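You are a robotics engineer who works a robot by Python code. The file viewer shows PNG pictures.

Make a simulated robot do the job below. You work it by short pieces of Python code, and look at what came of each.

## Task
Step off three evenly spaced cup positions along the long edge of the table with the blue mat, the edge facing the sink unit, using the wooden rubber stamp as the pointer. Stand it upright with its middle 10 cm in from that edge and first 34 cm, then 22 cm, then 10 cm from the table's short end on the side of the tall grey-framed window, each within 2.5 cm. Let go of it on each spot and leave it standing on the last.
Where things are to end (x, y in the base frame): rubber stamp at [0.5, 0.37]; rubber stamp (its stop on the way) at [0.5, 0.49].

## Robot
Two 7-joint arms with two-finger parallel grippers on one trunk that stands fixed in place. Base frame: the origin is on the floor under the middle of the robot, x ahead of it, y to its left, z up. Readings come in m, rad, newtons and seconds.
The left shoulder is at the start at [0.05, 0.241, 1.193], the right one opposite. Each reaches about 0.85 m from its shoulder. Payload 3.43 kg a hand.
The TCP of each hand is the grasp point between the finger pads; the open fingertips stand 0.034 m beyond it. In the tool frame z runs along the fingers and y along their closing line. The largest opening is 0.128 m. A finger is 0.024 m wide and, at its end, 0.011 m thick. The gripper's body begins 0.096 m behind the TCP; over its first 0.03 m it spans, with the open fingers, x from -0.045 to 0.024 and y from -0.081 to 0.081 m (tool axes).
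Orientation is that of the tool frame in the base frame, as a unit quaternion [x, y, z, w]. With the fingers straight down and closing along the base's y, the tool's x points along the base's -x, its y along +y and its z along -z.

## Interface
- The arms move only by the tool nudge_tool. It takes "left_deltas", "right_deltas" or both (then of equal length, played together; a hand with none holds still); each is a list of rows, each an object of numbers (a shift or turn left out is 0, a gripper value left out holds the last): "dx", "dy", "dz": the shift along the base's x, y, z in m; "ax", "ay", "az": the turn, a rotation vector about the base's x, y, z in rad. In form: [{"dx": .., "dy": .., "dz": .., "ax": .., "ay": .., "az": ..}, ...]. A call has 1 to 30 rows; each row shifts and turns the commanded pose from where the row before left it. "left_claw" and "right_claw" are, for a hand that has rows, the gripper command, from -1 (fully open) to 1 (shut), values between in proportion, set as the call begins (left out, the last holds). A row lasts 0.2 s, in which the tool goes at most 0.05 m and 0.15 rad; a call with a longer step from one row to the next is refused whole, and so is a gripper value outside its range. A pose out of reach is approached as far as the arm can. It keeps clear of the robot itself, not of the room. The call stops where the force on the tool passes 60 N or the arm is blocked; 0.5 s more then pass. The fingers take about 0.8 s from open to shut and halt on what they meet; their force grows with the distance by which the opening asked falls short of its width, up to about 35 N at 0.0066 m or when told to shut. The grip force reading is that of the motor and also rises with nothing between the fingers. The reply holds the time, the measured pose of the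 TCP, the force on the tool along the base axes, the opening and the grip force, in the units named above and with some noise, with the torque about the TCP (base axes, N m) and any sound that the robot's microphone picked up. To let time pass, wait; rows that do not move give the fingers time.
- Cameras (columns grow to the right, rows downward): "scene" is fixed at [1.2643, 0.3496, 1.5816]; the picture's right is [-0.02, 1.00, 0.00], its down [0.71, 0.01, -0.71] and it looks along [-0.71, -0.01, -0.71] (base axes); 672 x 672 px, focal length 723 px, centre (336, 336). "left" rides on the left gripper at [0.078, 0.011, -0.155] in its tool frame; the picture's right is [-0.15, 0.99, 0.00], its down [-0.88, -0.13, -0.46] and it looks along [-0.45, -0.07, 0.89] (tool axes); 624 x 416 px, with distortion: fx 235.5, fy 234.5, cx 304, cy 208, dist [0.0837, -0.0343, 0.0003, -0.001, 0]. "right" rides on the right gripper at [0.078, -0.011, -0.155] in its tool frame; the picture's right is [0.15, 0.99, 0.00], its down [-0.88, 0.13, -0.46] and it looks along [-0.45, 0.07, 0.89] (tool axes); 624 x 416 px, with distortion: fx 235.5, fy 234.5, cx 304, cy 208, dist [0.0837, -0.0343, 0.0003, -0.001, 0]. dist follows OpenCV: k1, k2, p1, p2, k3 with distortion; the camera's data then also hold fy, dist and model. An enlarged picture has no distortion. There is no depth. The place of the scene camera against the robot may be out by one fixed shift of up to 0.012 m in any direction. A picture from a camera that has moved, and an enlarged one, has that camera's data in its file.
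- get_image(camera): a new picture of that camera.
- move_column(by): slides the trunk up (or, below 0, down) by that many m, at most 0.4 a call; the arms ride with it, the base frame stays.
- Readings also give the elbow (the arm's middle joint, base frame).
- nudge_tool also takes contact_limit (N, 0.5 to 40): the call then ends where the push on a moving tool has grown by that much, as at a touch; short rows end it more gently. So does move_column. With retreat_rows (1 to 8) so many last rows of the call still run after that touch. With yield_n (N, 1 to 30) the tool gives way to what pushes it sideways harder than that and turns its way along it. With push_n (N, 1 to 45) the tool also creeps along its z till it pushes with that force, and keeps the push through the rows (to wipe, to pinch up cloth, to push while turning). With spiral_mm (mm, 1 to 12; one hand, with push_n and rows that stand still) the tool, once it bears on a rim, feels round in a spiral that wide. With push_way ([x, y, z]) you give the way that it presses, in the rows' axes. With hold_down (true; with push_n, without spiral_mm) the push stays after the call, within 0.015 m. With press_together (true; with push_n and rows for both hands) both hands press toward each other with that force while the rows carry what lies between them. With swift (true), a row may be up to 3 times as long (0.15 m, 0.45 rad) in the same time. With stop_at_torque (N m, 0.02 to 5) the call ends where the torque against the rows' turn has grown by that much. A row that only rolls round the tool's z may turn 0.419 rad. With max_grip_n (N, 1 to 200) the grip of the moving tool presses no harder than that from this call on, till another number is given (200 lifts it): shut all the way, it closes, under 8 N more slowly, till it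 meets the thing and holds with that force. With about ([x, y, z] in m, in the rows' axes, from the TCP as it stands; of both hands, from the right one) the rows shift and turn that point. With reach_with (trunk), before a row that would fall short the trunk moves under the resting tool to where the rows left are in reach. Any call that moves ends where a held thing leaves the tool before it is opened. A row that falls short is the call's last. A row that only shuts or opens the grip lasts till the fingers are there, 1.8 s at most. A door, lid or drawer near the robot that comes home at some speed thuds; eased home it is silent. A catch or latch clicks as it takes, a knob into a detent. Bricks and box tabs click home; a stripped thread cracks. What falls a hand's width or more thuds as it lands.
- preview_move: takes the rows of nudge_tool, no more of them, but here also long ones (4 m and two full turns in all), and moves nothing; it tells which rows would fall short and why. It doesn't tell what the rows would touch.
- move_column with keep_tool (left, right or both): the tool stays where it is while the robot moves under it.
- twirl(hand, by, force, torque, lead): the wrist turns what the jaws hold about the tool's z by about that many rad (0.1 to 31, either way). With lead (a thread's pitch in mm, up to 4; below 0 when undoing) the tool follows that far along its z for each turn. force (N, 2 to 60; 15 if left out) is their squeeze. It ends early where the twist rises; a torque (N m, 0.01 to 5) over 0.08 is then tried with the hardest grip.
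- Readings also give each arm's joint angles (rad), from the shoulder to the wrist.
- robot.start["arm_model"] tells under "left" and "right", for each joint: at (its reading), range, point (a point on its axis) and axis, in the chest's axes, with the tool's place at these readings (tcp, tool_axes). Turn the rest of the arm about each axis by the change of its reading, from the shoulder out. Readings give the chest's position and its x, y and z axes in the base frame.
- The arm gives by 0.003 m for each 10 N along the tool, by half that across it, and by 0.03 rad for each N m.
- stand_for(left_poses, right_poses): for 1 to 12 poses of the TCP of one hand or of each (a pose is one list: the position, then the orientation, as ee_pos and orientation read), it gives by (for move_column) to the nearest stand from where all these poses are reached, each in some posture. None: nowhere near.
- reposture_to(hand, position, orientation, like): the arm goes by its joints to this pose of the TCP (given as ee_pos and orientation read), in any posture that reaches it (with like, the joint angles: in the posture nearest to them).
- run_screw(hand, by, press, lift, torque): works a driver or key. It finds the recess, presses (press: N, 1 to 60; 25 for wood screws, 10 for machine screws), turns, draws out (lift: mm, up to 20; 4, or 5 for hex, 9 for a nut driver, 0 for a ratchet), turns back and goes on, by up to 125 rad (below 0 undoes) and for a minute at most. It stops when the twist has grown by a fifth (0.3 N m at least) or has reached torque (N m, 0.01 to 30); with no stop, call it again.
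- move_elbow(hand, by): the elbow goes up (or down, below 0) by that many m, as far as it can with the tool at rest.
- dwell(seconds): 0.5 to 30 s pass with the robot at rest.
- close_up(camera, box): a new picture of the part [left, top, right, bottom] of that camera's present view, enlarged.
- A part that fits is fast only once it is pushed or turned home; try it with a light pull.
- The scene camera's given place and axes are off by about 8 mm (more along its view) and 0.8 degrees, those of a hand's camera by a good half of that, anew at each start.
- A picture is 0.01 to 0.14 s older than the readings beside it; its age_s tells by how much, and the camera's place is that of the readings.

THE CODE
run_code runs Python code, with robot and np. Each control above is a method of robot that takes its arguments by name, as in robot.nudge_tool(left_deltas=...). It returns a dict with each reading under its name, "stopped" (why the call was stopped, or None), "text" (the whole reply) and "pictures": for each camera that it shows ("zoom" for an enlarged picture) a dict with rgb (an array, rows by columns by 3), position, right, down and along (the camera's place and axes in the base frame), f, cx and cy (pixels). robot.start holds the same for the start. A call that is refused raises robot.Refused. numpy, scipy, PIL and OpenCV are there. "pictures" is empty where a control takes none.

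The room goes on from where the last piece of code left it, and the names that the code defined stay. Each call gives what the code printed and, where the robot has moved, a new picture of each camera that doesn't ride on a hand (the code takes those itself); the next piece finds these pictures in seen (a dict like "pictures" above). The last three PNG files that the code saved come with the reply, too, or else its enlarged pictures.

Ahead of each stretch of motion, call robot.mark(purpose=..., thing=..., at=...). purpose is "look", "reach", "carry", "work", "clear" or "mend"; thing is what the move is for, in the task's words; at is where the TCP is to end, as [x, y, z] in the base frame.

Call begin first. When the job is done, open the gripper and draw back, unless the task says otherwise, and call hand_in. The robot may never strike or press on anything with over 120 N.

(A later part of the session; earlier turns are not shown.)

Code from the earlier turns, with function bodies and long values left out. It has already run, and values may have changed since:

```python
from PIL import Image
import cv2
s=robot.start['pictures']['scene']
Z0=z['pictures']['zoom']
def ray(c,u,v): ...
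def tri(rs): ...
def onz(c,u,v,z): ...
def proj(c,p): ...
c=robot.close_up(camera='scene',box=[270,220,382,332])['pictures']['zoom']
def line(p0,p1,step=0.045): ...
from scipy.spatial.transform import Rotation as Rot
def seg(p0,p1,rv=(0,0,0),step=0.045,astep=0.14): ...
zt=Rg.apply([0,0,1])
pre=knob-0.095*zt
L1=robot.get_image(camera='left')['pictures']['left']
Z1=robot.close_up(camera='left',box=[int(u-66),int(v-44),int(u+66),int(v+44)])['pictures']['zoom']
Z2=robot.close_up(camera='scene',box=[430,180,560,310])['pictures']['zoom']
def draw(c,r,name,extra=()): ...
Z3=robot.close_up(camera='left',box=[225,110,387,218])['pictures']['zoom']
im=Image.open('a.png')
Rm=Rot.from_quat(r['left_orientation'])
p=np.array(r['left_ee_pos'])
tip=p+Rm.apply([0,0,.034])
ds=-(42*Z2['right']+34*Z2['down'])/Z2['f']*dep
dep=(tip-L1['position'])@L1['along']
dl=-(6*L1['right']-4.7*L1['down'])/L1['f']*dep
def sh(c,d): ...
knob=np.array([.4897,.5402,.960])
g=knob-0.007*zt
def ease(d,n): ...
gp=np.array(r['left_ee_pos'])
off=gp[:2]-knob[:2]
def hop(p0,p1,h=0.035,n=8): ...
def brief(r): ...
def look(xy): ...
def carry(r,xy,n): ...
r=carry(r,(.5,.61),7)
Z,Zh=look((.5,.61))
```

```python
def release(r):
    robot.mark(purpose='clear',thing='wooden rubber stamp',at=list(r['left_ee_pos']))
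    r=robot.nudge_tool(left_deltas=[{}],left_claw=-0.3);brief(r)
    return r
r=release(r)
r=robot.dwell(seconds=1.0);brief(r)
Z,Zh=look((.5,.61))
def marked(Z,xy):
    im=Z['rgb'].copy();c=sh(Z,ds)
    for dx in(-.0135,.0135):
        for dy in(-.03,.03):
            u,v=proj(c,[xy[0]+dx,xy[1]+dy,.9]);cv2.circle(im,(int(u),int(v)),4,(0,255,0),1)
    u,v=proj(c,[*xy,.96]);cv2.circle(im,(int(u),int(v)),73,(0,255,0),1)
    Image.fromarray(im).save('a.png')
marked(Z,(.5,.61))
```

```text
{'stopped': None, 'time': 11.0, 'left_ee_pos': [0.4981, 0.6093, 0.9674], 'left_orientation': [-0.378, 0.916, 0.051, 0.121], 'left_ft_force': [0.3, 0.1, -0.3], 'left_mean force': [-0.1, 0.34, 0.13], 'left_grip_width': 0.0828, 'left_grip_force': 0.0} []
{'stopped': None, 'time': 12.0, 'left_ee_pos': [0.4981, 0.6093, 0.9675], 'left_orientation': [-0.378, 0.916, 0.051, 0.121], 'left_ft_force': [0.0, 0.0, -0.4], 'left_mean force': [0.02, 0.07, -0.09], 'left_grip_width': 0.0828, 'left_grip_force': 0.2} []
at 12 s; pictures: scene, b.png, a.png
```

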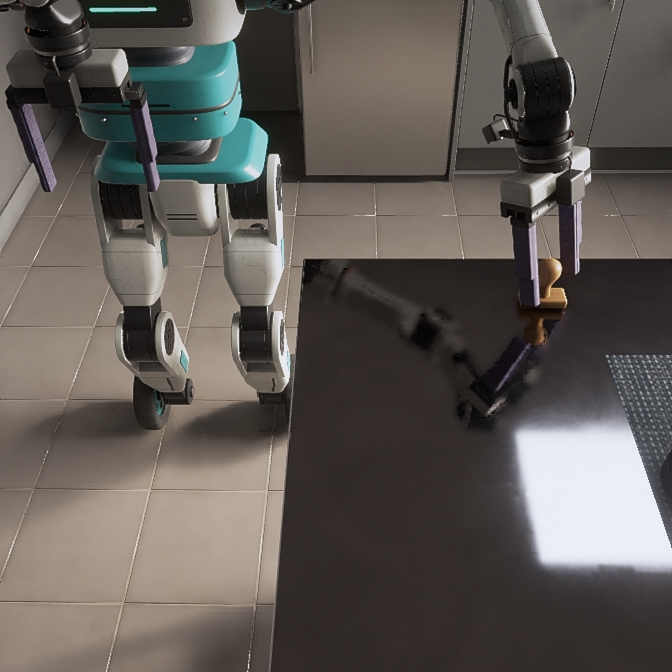

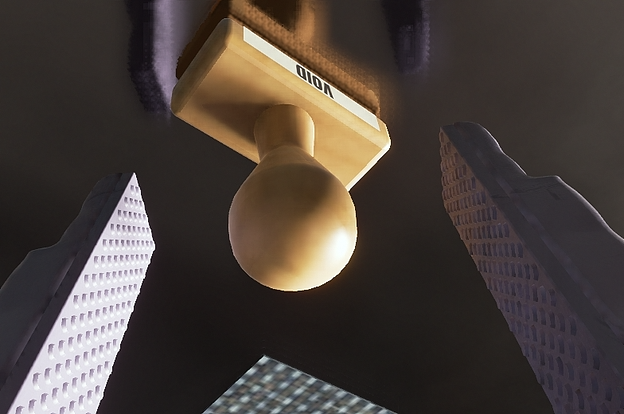

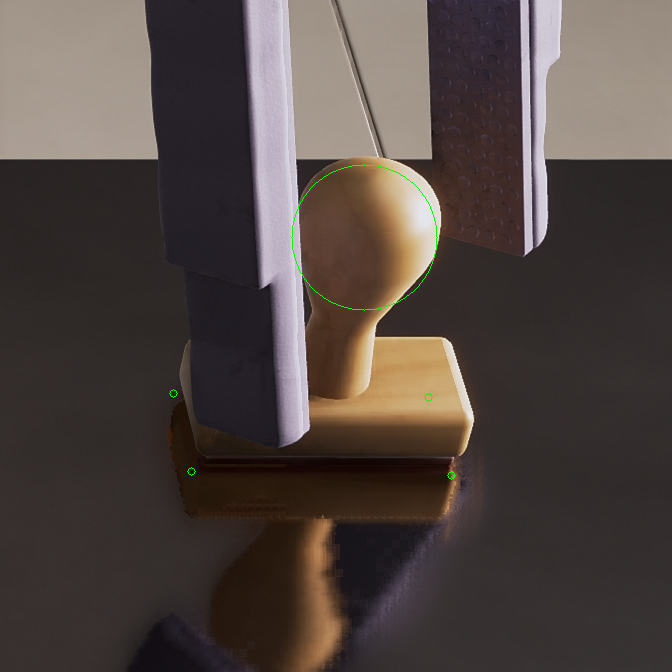

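```python
def regrip(r):
    robot.mark(purpose='reach',thing='wooden rubber stamp',at=list(r['left_ee_pos']))
    r=robot.nudge_tool(left_deltas=[{}],left_claw=1,max_grip_n=15);brief(r)
    assert .026<r['left_grip_width']<.034
    return r
r=regrip(r)
r=carry(r,(.5,.49),8)
Z,Zh=look((.5,.49));marked(Z,(.5,.49))
```

```text
{'stopped': None, 'time': 15.3, 'left_ee_pos': [0.4981, 0.6093, 0.9674], 'left_orientation': [-0.378, 0.916, 0.051, 0.121], 'left_ft_force': [-0.7, -0.4, -1.2], 'left_mean force': [0.07, 0.0, -0.04], 'left_grip_width': 0.0302, 'left_grip_force': 13.4} []
every row is in reach
{'stopped': None, 'time': 17.4, 'left_ee_pos': [0.4978, 0.4883, 0.9732], 'left_orientation': [-0.378, 0.916, 0.051, 0.122], 'left_ft_force': [0.4, 0.9, -0.6], 'left_mean force': None, 'left_grip_width': 0.0302, 'left_grip_force': 13.2} []
{'stopped': "stopped in row 5 (left hand): the force on the tool changed by as much as was asked; the commanded pose now lies on the row's line, as far along as the tool got", 'time': 19.0, 'left_ee_pos': [0.4977, 0.4907, 0.9686], 'left_orientation': [-0.378, 0.916, 0.051, 0.121], 'left_ft_force': [0.6, 0.4, -0.1], 'left_mean force': None, 'left_grip_width': 0.0302, 'left_grip_force': 13.7} []
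at 19 s; pictures: scene, b.png, a.png
```

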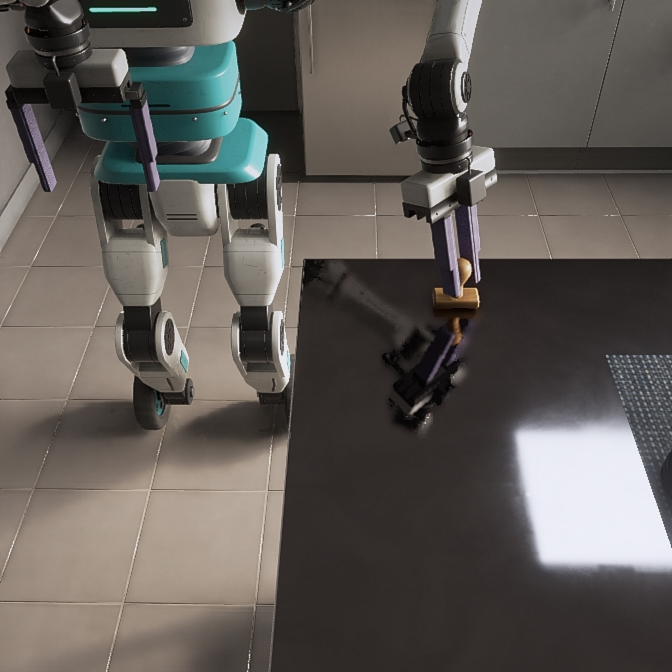

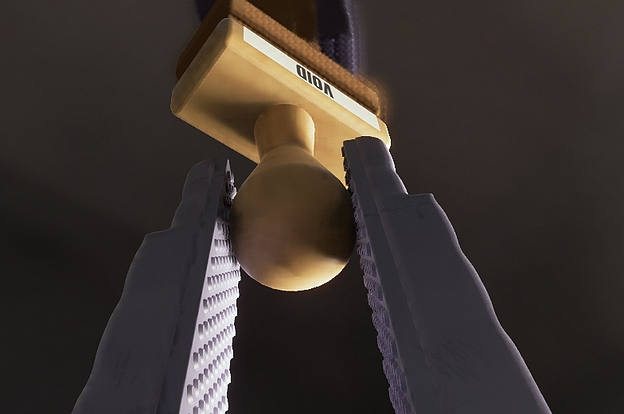

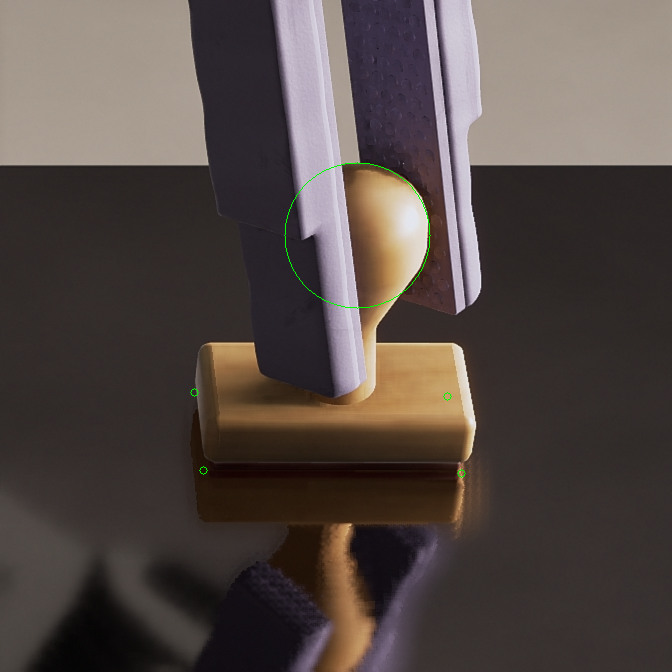

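```python
r=release(r)
r=robot.dwell(seconds=1.0);brief(r)
Z,Zh=look((.5,.49));marked(Z,(.5,.49))
```

```text
{'stopped': None, 'time': 20.0, 'left_ee_pos': [0.4977, 0.4907, 0.9686], 'left_orientation': [-0.378, 0.916, 0.051, 0.121], 'left_ft_force': [-0.2, 0.0, 0.1], 'left_mean force': [-0.17, 0.12, 0.22], 'left_grip_width': 0.0829, 'left_grip_force': 0.0} []
{'stopped': None, 'time': 21.0, 'left_ee_pos': [0.4977, 0.4907, 0.9686], 'left_orientation': [-0.378, 0.916, 0.051, 0.121], 'left_ft_force': [-0.6, 0.6, -0.3], 'left_mean force': [0.07, 0.01, 0.08], 'left_grip_width': 0.0829, 'left_grip_force': 0.0} []
at 21 s; pictures: scene, b.png, a.png
```

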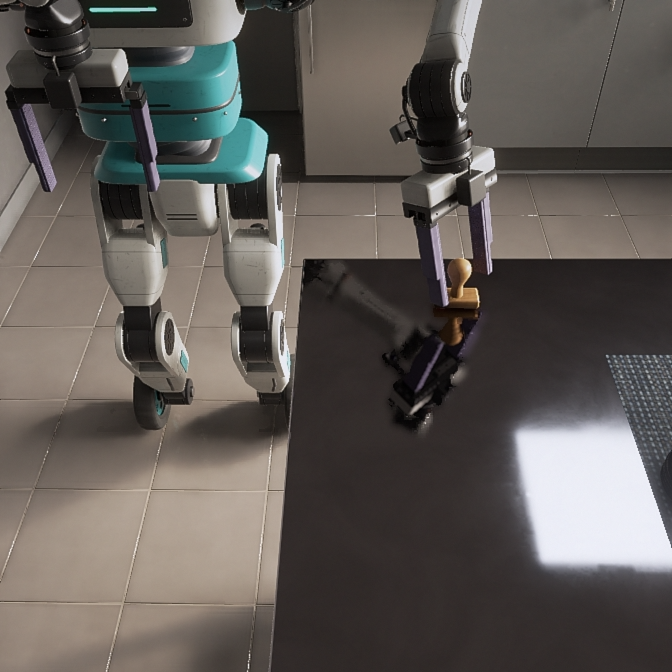

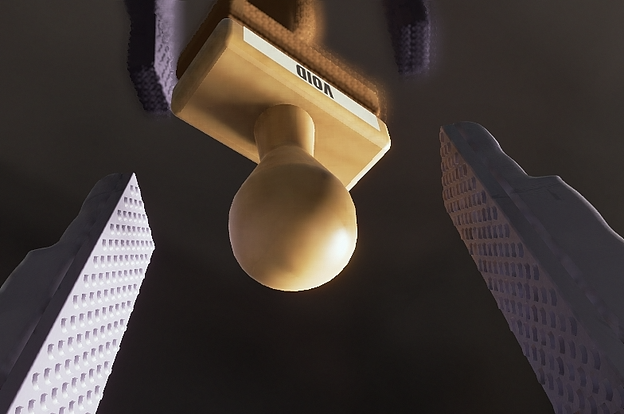

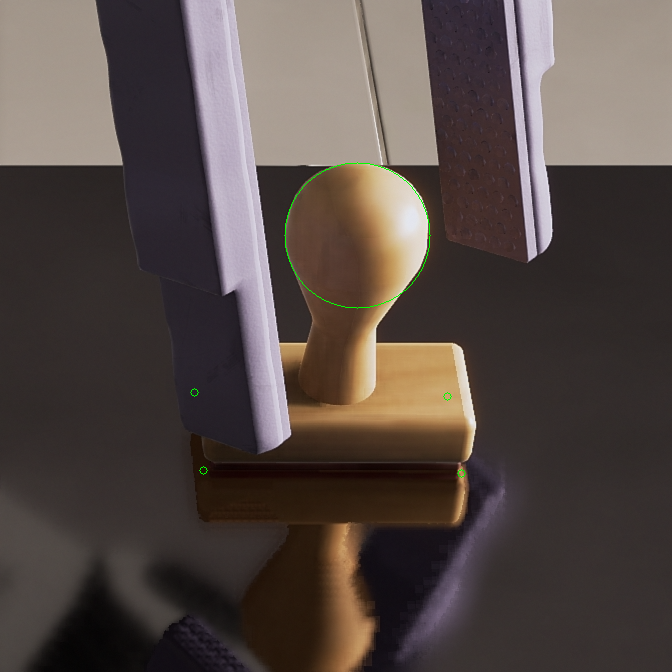

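```python
r=regrip(r)
r=carry(r,(.5,.37),8)
Z,Zh=look((.5,.37));marked(Z,(.5,.37))
```

```text
{'stopped': None, 'time': 24.3, 'left_ee_pos': [0.4977, 0.4907, 0.9686], 'left_orientation': [-0.378, 0.916, 0.051, 0.121], 'left_ft_force': [-0.1, 0.3, 0.7], 'left_mean force': [0.02, 0.13, -0.1], 'left_grip_width': 0.0304, 'left_grip_force': 12.9} []
every row is in reach
{'stopped': None, 'time': 26.3, 'left_ee_pos': [0.4971, 0.3682, 0.9735], 'left_orientation': [-0.38, 0.916, 0.049, 0.119], 'left_ft_force': [0.3, 0.3, -0.9], 'left_mean force': None, 'left_grip_width': 0.0304, 'left_grip_force': 13.3} []
{'stopped': "stopped in row 5 (left hand): the force on the tool changed by as much as was asked; the commanded pose now lies on the row's line, as far along as the tool got", 'time': 27.8, 'left_ee_pos': [0.498, 0.3689, 0.9672], 'left_orientation': [-0.38, 0.916, 0.049, 0.12], 'left_ft_force': [0.0, 0.1, -0.3], 'left_mean force': None, 'left_grip_width': 0.0304, 'left_grip_force': 13.5} []
at 28 s; pictures: scene, b.png, a.png
```

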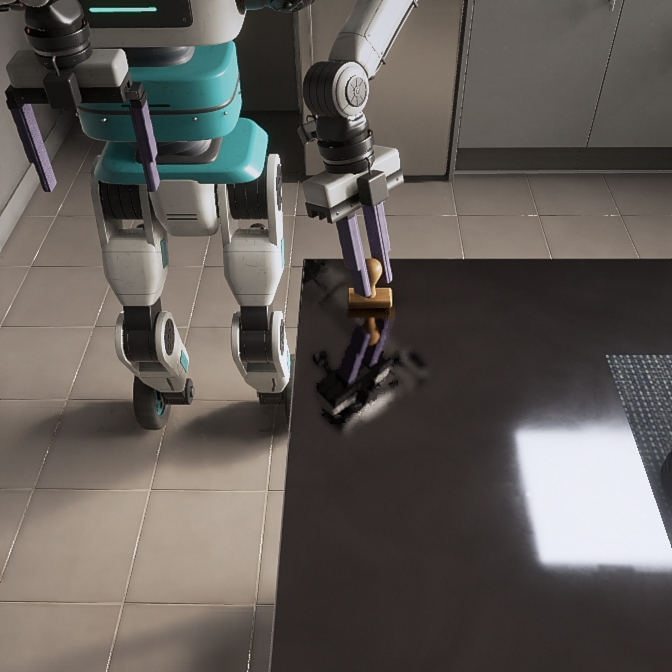

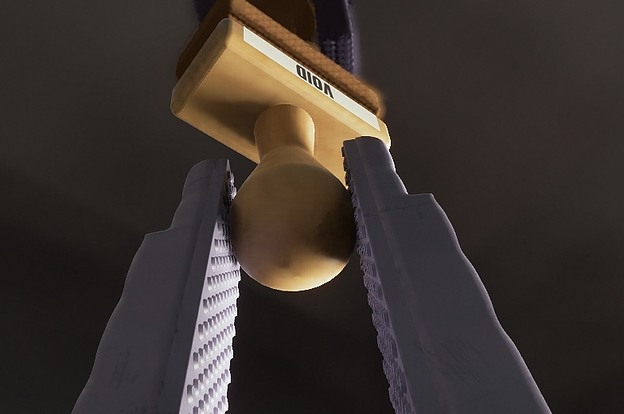

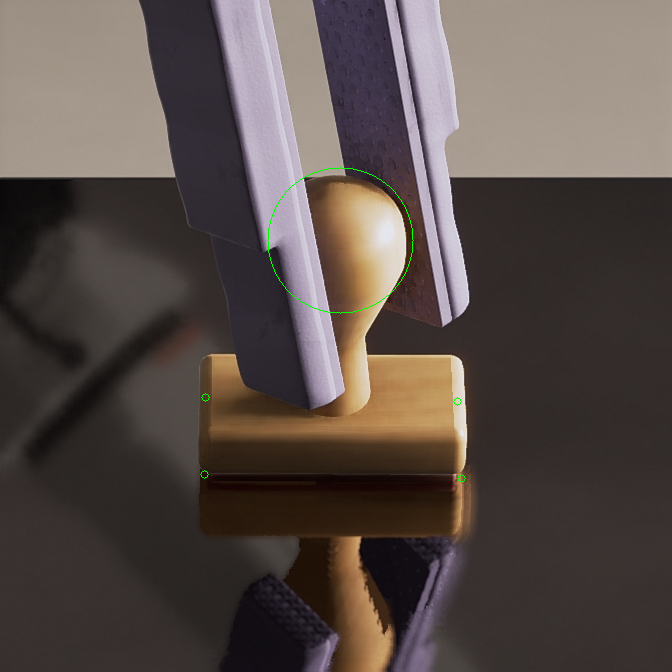

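```python
d=-0.15*zt
rows=ease(d,6);pv=robot.preview_move(left_deltas=rows)['text'];print(pv);assert 'every row' in pv
r=release(r)
robot.mark(purpose='clear',thing='wooden rubber stamp',at=(np.array(r['left_ee_pos'])+d).tolist())
r=robot.nudge_tool(left_deltas=rows,left_claw=-1);brief(r)
Z,Zh=look((.5,.37));marked(Z,(.5,.37))
print('knob',onz(sh(Z,ds),335,247,.96),'corner',onz(sh(c,ds),198,232,.9))
```

```text
every row is in reach
{'stopped': None, 'time': 28.9, 'left_ee_pos': [0.498, 0.3689, 0.9672], 'left_orientation': [-0.38, 0.916, 0.049, 0.12], 'left_ft_force': [0.5, 0.2, -0.5], 'left_mean force': [-0.05, 0.16, 0.29], 'left_grip_width': 0.0833, 'left_grip_force': 0.0} []
{'stopped': None, 'time': 30.5, 'left_ee_pos': [0.4697, 0.341, 1.1134], 'left_orientation': [-0.379, 0.916, 0.048, 0.121], 'left_ft_force': [0.0, -0.2, -0.4], 'left_mean force': None, 'left_grip_width': 0.1279, 'left_grip_force': 0.1} []
knob [0.5022 0.3687 0.96  ] corner [0.405  0.2711 0.9   ]
at 30 s; pictures: scene, b.png, a.png
```

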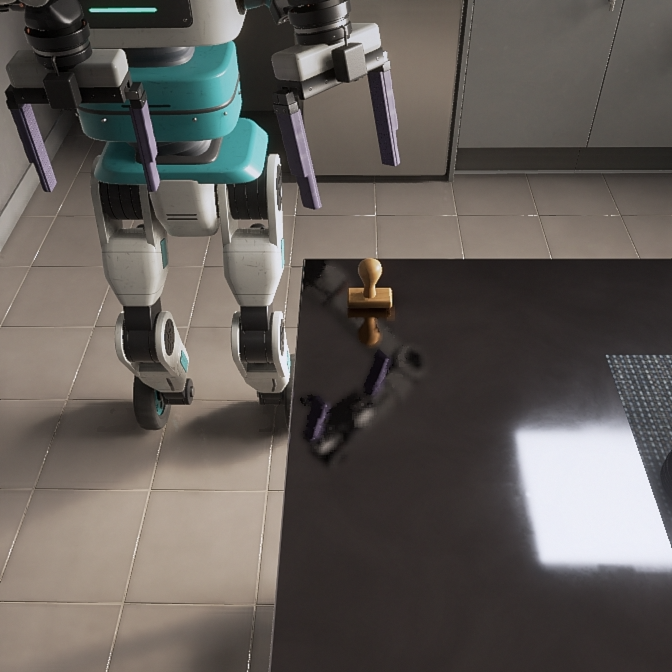

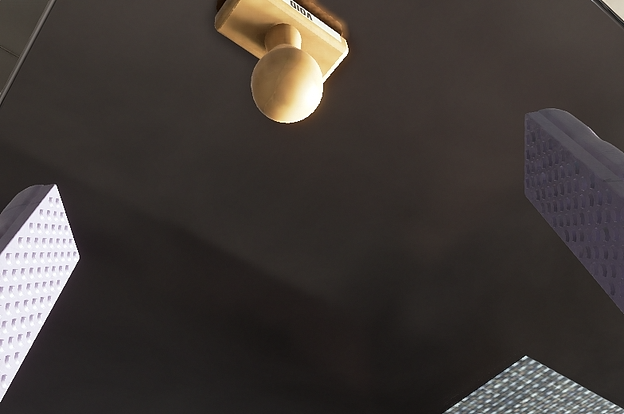

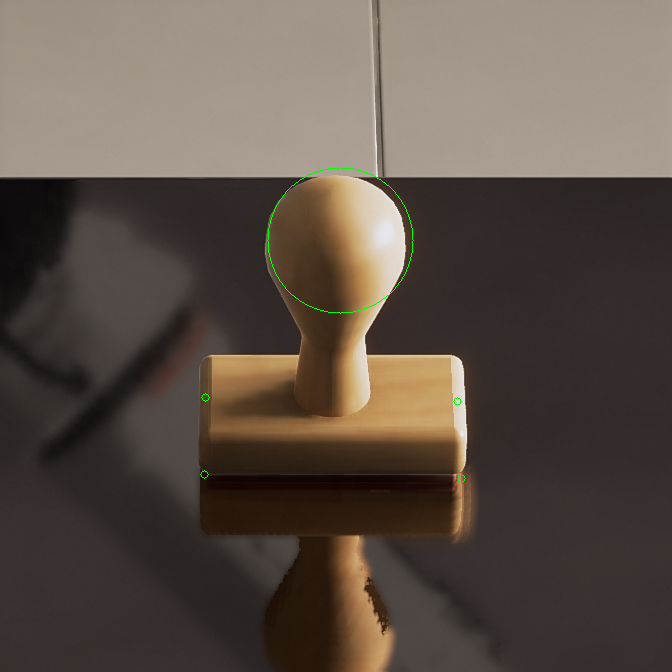

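Request:
hand_in()

```text
Handed in.
```

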